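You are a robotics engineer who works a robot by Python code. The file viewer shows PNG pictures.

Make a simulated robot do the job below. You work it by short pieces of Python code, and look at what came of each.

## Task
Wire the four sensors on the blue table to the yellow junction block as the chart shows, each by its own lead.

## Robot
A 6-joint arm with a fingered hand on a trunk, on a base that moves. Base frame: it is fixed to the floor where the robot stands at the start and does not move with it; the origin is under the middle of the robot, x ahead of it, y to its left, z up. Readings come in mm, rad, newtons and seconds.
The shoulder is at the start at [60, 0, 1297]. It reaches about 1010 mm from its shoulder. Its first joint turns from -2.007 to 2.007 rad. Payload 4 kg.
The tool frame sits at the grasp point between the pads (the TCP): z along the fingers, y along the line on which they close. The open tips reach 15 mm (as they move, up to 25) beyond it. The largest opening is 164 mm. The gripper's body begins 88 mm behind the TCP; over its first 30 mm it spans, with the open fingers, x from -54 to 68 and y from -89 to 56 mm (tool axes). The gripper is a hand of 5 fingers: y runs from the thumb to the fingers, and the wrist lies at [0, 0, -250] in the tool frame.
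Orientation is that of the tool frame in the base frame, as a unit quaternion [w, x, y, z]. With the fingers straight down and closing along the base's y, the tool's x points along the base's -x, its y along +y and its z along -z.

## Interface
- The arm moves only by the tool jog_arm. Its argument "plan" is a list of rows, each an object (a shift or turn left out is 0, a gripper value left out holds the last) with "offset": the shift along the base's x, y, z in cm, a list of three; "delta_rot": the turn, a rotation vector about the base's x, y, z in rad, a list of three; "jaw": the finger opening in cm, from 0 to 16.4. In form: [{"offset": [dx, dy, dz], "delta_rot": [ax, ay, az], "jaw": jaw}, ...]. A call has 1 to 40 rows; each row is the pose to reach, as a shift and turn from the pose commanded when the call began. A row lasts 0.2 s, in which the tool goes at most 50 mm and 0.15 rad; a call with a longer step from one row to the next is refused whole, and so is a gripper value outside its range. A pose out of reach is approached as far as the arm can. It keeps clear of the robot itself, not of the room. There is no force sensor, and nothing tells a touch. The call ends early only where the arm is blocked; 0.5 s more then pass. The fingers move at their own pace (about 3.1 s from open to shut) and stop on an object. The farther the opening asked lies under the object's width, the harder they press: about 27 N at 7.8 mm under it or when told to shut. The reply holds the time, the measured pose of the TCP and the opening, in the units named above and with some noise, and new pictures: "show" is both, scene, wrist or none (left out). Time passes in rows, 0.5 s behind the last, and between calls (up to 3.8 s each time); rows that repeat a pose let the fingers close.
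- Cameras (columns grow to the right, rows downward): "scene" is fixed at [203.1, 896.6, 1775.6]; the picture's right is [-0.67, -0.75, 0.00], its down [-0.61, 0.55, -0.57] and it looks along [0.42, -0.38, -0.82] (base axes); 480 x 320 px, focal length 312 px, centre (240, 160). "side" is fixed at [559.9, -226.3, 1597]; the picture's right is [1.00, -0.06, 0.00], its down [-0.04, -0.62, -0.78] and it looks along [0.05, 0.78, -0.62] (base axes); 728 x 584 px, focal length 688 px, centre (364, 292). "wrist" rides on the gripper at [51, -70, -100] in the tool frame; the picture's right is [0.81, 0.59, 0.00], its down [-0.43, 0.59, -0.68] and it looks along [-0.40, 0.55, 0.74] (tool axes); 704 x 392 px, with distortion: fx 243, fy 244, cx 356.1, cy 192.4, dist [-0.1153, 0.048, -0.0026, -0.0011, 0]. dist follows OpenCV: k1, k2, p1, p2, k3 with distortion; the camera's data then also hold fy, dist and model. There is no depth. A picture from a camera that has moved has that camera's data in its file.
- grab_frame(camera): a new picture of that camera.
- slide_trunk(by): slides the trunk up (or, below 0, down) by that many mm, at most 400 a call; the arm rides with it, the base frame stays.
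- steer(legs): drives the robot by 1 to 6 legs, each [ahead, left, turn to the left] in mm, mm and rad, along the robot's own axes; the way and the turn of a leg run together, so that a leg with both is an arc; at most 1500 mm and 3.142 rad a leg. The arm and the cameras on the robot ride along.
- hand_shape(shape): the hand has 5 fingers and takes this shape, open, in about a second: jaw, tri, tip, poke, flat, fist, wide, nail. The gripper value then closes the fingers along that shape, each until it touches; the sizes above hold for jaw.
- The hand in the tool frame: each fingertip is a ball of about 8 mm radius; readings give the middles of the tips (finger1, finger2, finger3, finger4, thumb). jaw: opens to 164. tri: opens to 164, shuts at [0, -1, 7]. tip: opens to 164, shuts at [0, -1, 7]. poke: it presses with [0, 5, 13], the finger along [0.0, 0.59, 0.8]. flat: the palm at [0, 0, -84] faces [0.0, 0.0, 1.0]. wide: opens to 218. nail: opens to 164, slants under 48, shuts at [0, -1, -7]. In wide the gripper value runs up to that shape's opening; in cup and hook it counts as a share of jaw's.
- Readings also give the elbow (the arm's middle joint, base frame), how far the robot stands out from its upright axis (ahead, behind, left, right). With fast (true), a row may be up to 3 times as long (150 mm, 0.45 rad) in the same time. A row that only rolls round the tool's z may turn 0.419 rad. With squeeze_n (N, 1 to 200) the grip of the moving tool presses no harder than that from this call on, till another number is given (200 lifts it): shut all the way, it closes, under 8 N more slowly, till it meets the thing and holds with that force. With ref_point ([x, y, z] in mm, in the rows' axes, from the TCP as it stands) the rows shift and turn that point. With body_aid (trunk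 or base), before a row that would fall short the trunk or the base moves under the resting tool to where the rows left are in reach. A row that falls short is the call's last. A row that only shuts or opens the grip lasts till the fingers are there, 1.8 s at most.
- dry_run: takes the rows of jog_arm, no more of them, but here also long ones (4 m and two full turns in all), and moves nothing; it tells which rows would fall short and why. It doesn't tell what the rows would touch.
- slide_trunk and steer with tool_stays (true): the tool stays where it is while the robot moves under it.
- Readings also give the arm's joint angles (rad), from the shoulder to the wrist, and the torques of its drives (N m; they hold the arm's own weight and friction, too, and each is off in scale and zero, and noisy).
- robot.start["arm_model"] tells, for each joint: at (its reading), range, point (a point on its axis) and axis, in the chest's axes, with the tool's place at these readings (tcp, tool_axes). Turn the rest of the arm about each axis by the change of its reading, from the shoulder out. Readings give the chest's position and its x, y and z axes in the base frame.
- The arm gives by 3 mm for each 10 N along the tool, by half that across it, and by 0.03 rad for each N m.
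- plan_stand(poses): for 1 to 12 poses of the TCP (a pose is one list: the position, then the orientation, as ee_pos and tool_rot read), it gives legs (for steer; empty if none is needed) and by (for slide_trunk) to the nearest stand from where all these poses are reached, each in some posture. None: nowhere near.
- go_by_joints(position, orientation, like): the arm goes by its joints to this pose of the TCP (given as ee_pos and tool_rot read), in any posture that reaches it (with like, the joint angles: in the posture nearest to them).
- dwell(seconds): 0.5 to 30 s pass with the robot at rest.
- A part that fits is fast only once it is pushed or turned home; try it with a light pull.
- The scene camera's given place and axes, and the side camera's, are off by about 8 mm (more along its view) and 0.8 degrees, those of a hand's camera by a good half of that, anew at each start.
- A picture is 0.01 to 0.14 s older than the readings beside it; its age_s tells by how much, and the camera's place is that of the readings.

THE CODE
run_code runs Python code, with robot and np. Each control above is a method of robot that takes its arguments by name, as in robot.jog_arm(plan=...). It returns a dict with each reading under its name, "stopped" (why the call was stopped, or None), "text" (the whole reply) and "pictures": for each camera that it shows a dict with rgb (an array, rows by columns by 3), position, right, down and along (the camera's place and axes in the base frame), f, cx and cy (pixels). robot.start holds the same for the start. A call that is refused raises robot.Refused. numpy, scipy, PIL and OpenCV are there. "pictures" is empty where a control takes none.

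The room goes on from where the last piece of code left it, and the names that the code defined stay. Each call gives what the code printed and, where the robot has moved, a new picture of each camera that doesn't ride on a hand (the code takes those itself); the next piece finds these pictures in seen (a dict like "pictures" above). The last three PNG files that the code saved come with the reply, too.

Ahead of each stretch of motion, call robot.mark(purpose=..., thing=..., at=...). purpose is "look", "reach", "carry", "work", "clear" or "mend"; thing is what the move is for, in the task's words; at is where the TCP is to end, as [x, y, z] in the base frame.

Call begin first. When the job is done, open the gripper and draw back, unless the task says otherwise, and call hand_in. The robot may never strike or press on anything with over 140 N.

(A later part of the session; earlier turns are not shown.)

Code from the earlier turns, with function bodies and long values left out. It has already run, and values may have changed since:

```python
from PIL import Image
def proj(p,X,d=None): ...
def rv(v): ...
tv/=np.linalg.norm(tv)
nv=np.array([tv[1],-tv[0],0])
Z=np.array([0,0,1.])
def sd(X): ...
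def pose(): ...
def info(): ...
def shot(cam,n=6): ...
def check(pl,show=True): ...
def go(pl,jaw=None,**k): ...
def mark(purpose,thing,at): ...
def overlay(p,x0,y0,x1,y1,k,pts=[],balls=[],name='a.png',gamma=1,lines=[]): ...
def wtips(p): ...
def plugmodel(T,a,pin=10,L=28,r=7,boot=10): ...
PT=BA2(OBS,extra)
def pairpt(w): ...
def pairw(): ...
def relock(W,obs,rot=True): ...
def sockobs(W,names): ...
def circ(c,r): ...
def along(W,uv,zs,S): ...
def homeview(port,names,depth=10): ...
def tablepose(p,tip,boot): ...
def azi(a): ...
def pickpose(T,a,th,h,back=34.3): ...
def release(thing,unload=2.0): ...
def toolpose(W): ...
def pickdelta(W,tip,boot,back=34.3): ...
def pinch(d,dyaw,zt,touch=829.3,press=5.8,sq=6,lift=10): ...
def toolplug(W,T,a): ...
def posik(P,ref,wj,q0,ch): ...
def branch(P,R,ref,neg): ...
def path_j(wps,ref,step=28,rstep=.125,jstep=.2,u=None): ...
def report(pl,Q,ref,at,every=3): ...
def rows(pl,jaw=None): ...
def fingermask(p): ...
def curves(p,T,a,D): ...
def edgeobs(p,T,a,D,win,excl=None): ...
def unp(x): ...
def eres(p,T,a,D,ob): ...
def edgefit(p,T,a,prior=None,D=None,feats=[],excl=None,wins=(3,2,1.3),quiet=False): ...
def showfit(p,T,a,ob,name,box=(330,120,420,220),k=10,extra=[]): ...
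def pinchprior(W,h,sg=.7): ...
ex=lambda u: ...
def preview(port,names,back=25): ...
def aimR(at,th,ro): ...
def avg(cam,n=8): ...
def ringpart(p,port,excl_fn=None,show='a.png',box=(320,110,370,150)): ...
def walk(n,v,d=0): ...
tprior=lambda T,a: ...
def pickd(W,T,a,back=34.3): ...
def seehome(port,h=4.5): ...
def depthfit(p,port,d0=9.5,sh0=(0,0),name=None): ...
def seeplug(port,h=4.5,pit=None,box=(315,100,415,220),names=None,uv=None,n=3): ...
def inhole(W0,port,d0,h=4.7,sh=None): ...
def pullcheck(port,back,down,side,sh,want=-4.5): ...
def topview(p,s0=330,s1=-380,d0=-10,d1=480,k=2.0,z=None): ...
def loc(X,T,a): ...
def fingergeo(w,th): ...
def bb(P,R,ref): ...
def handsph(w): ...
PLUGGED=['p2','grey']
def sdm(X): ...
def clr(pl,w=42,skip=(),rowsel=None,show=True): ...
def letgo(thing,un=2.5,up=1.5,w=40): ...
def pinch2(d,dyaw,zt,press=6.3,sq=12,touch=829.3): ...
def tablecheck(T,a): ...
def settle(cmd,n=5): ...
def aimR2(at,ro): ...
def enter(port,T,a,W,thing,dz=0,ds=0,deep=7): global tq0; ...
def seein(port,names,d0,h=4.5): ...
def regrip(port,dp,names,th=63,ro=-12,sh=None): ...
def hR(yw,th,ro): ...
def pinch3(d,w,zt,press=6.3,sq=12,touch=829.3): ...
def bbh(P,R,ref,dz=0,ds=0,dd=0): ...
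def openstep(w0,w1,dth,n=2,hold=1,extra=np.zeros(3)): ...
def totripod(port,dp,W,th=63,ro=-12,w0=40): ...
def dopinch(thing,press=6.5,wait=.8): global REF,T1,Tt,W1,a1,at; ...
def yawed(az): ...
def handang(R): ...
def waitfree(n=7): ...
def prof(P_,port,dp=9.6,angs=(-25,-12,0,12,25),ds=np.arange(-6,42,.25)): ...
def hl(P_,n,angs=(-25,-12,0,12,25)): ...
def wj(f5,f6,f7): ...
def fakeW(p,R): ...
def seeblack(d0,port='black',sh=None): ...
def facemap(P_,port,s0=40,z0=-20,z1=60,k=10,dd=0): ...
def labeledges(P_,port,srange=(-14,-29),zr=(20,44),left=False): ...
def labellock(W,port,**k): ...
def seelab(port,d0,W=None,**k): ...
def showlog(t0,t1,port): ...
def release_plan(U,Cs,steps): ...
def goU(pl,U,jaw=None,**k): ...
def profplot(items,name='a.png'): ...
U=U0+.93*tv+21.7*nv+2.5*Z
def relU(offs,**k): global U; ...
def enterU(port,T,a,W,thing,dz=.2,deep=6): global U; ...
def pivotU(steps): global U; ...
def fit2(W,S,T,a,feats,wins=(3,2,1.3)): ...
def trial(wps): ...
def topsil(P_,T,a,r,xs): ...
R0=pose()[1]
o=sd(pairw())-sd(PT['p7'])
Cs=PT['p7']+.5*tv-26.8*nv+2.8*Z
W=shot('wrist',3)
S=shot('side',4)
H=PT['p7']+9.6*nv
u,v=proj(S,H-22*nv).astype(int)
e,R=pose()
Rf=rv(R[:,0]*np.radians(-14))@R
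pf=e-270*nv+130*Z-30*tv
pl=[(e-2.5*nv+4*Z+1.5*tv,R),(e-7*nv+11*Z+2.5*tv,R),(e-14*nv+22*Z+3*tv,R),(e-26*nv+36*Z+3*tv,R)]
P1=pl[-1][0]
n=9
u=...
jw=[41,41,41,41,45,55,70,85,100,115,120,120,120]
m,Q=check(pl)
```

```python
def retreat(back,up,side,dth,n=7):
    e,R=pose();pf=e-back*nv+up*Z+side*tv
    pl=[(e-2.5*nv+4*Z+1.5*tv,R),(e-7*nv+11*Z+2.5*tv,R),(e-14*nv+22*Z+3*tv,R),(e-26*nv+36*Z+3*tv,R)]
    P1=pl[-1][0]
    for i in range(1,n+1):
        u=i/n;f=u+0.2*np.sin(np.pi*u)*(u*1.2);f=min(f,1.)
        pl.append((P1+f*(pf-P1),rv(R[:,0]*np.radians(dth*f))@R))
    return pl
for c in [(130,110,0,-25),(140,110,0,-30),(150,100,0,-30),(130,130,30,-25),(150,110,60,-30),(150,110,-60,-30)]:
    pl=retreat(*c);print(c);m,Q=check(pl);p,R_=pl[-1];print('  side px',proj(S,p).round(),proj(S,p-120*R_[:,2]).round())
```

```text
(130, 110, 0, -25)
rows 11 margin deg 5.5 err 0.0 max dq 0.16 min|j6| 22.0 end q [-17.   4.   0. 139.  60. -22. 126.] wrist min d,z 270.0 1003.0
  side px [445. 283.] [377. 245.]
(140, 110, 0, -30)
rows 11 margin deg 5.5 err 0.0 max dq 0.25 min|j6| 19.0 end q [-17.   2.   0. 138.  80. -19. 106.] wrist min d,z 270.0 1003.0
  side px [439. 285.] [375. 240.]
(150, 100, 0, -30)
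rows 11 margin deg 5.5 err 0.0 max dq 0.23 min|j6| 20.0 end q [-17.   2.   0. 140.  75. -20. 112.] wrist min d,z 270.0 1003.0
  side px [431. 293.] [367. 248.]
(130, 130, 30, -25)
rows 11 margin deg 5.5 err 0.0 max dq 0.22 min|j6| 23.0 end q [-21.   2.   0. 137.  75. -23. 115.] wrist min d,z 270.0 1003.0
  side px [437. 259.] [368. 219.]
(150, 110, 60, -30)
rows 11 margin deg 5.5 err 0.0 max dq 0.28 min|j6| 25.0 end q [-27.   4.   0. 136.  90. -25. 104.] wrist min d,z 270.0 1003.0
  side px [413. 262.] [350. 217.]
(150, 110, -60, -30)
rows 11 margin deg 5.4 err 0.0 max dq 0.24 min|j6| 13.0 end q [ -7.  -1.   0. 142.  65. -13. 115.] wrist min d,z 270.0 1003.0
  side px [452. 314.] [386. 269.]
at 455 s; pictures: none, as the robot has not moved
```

```python
def sheet(S,names,name):
    ims=[]
    for n_ in names:
        H=PT[n_]+9.6*nv;u,v=proj(S,H-20*nv).astype(int)
        ims.append(overlay(S,u-22,v-16,u+22,v+16,15,lines=plugmodel(H,nv)+[circ(H-18.2*nv,6.8)],name=None,gamma=.7))
    Image.fromarray(np.vstack([np.hstack(ims[:2]),np.hstack(ims[2:])])).save(name)
S=shot('side',8);sheet(S,['black','grey','blue','red'],'a.png')
pl=retreat(150,100,-10,-27,n=7);jw=[41,41,41,41,46,58,72,88,100,110,110]
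m,Q=check(pl);clr(pl,jw,rowsel=range(2,11))
dr=robot.dry_run(plan=rows(pl,jw))['text'];print(dr[:300])
if dr.startswith('every row'):
    mark('clear','hand clear of the wired junction block',pl[-1][0])
    go(pl,jw)
    S=shot('side',8);sheet(S,['p2','p3','p6','p7'],'b.png')
    W=shot('wrist',4);Image.fromarray(W['rgb'].astype('uint8')).resize((1408,784),Image.BICUBIC).save('c.png')
```

```text
rows 11 margin deg 5.0 err 0.0 max dq 0.16 min|j6| 21.0 end q [-16.   2.   0. 142.  61. -21. 126.] wrist min d,z 270.0 1003.0
clear: {'plug_p7': (14.7, 2, 'f3')}
every row is in reach
fingertips at the last pose, as now bent (base frame): [[746.0, 368.0, 1089.0], [696.0, 443.0, 1018.0], [687.0, 473.0, 1013.0], [685.0, 580.0, 1052.0], [723.0, 474.0, 1053.0]]
t 457.7 stopped None tcp [ 700.1  463.2 1037.8] sd [ -70.51  176.67 1037.8 ] w 96.9 q [-16.   2.   0. 142.  61. -21. 125.] 
 tips [[113.4, -36.8, -10.6], [32.7, 44.2, 6.4], [-32.5, 46.2, 7.5], [-111.2, -35.9, -9.2], [-0.1, -57.2, 7.4]] 
 torq [-0.78, -11.15, 0.87, -9.06, -0.2, -0.85, -0.11]
 miss [-1.23 -0.5   0.  ] [-0.18  0.07 -0.03]
at 458 s; pictures: scene, side, a.png, b.png, c.png
```

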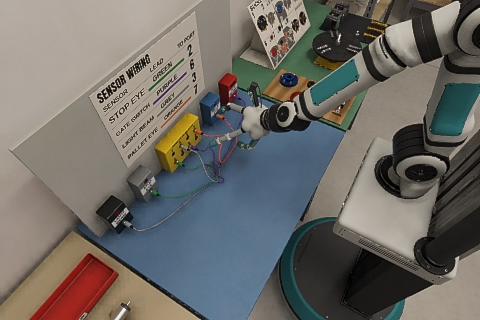

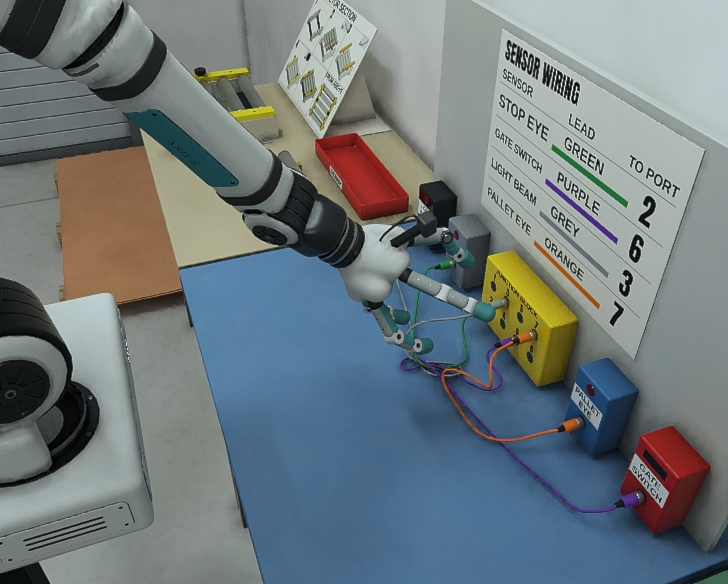

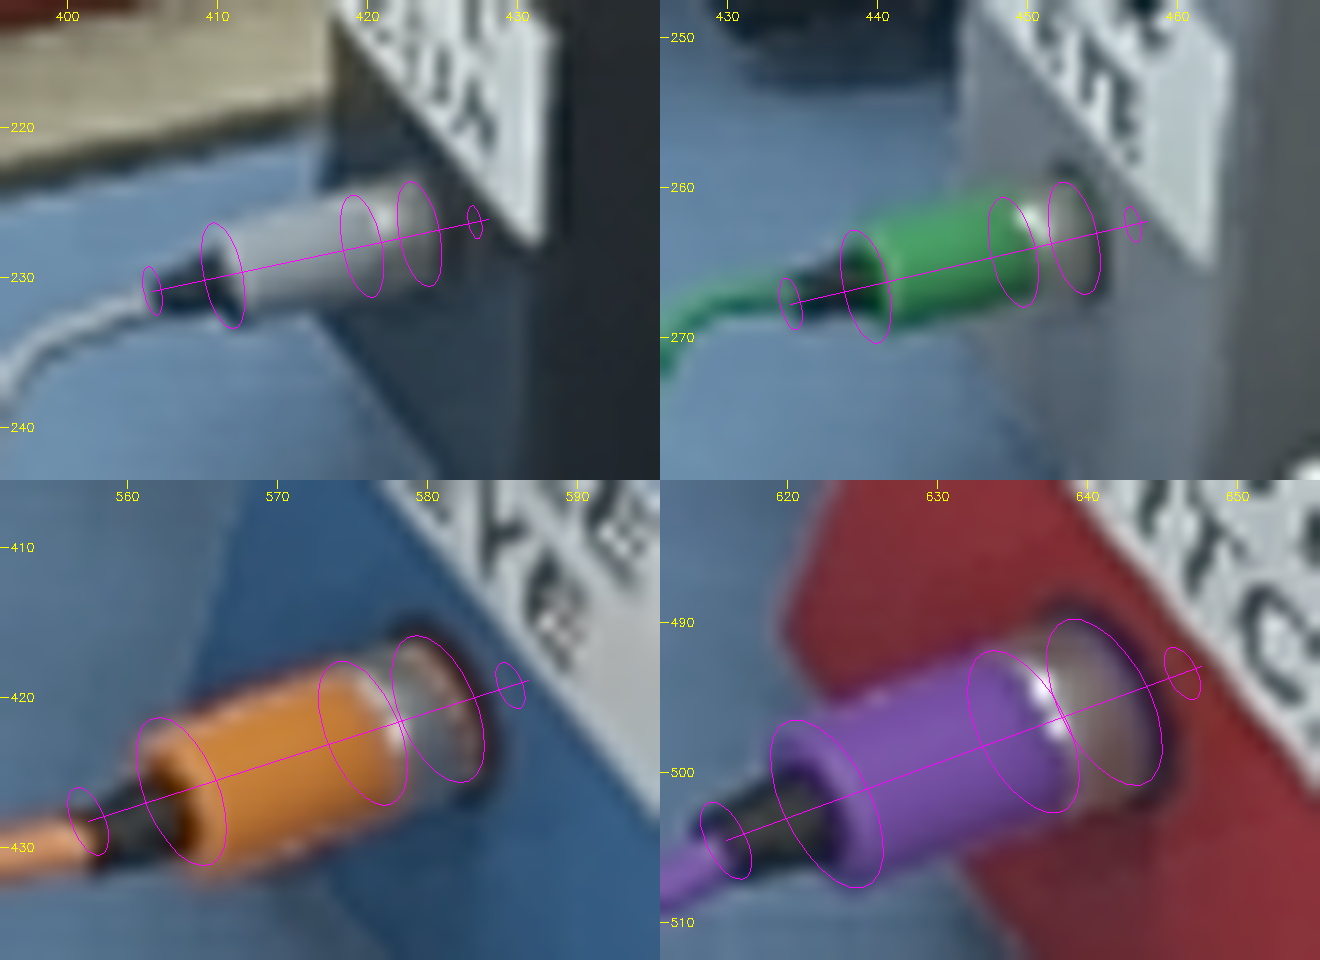

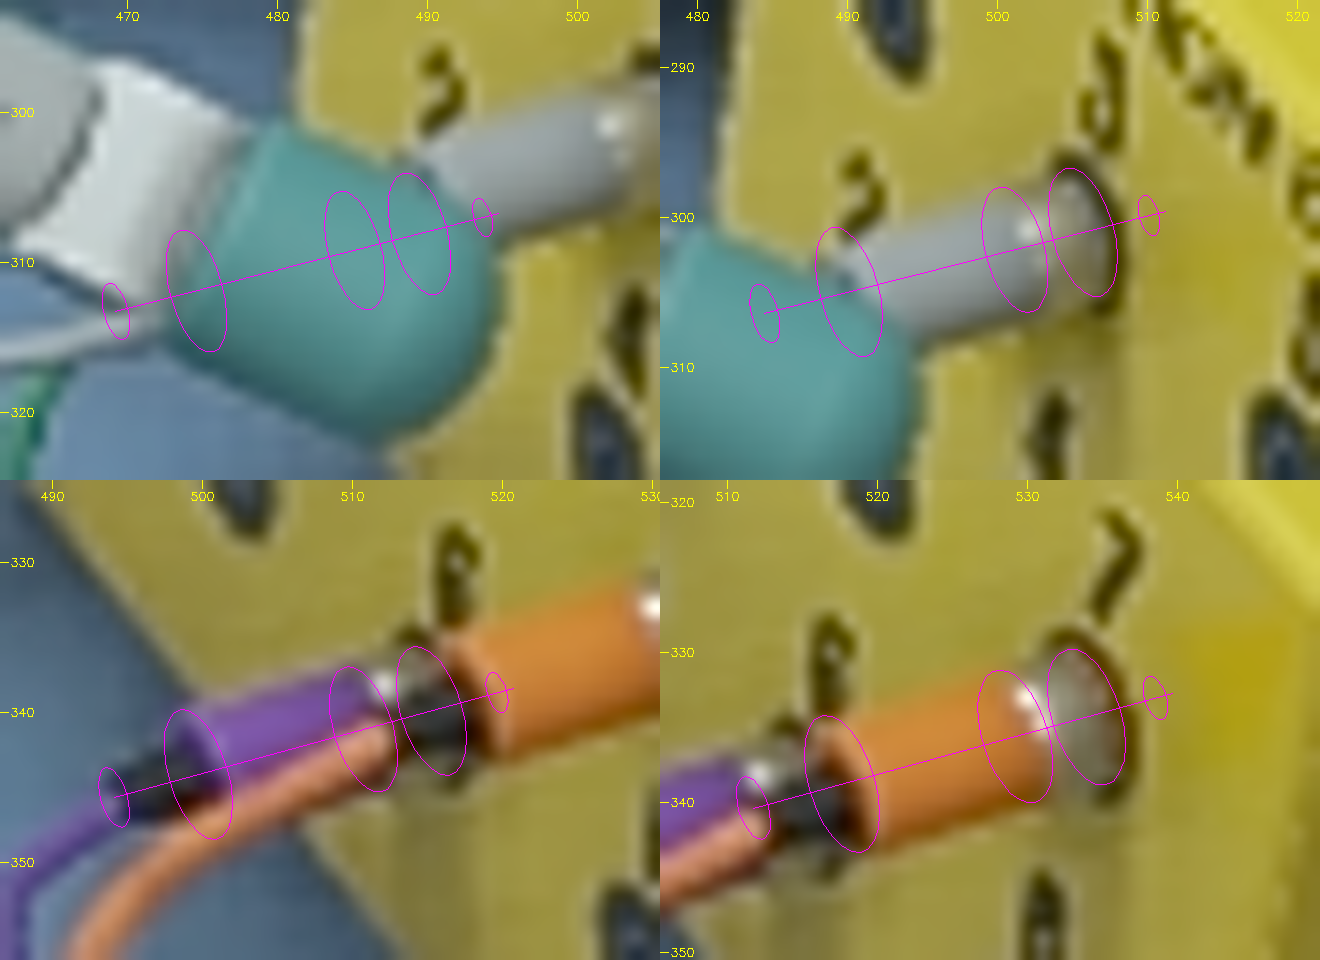

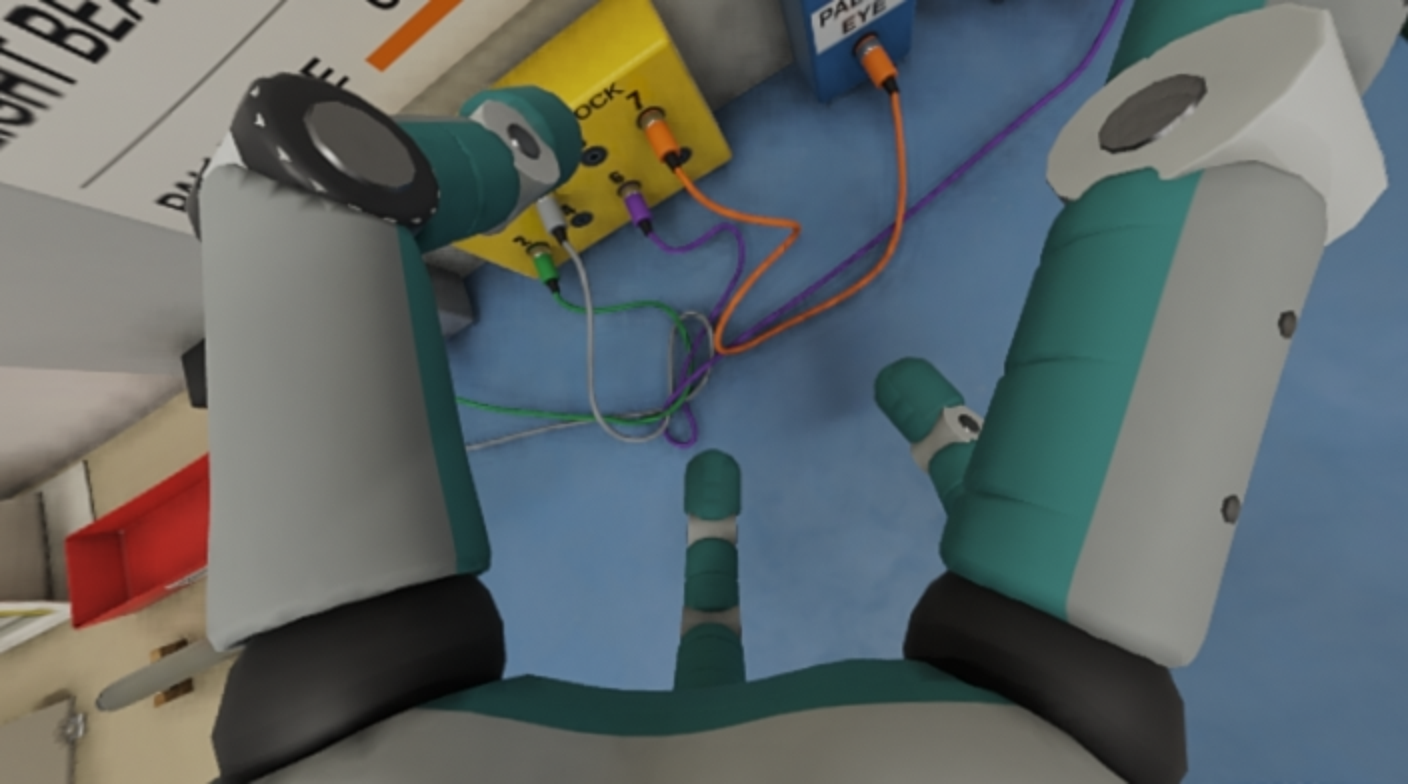

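```python
W=shot('wrist',8)
try:
    ob=sockobs(W,['p4','p5']);W=relock(W,ob)
except Exception as ex: print(ex)
L=[]
for n_ in ['p2','p3','p6','p7']: L+=plugmodel(PT[n_]+9.6*nv,nv)
overlay(W,250,40,370,160,9,lines=L,name='a.png',gamma=.7)
```

```text
p4 [290.55 109.37] 8.64 0.13 | p5 [296.73  77.78] 8.68 0.1 | 
relock [ 0.43  0.17  0.4   0.4  -0.72 -0.11] 0.0030992419185622566
at 458 s; pictures: a.png
```

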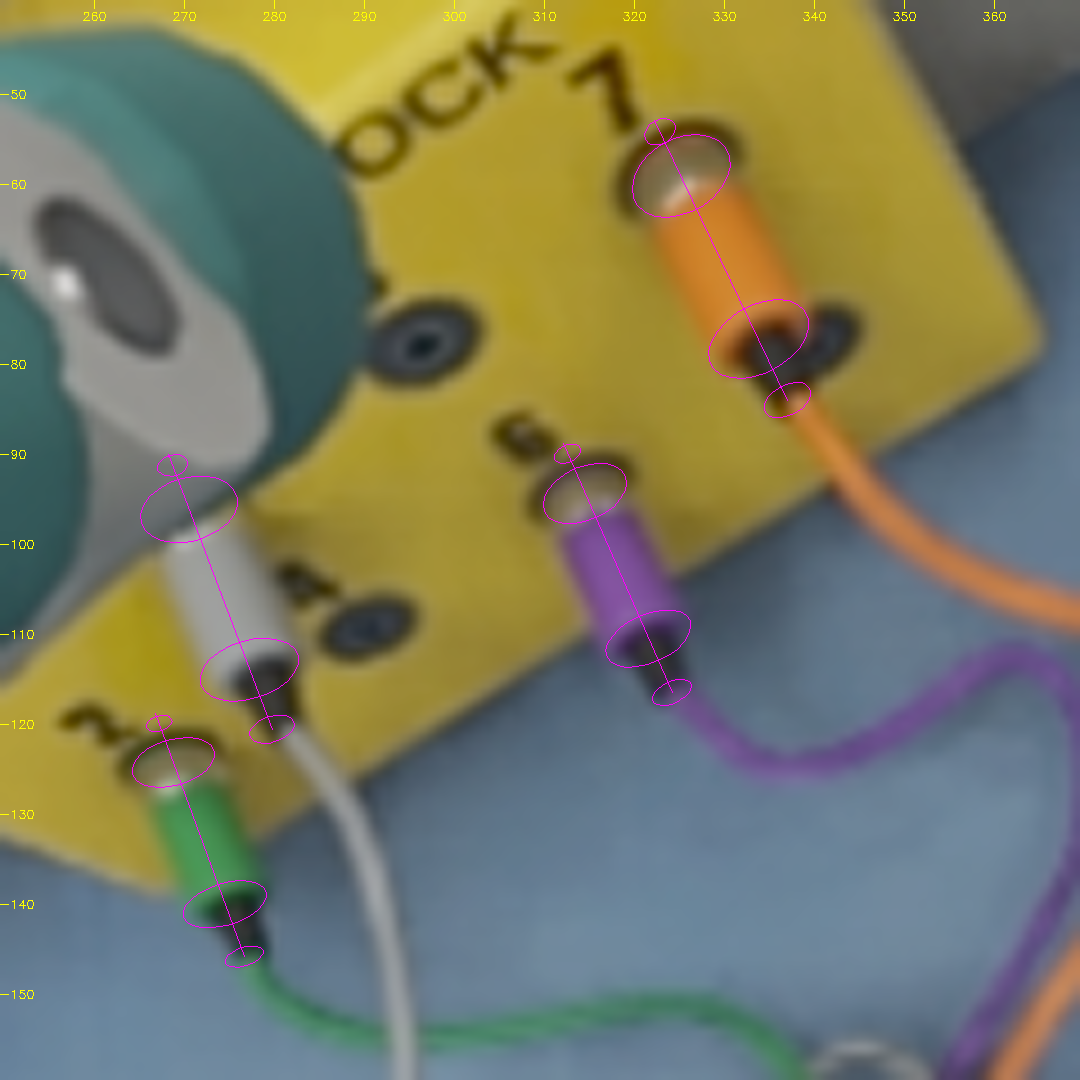

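Request:
hand_in()

```text
Handed in.
```

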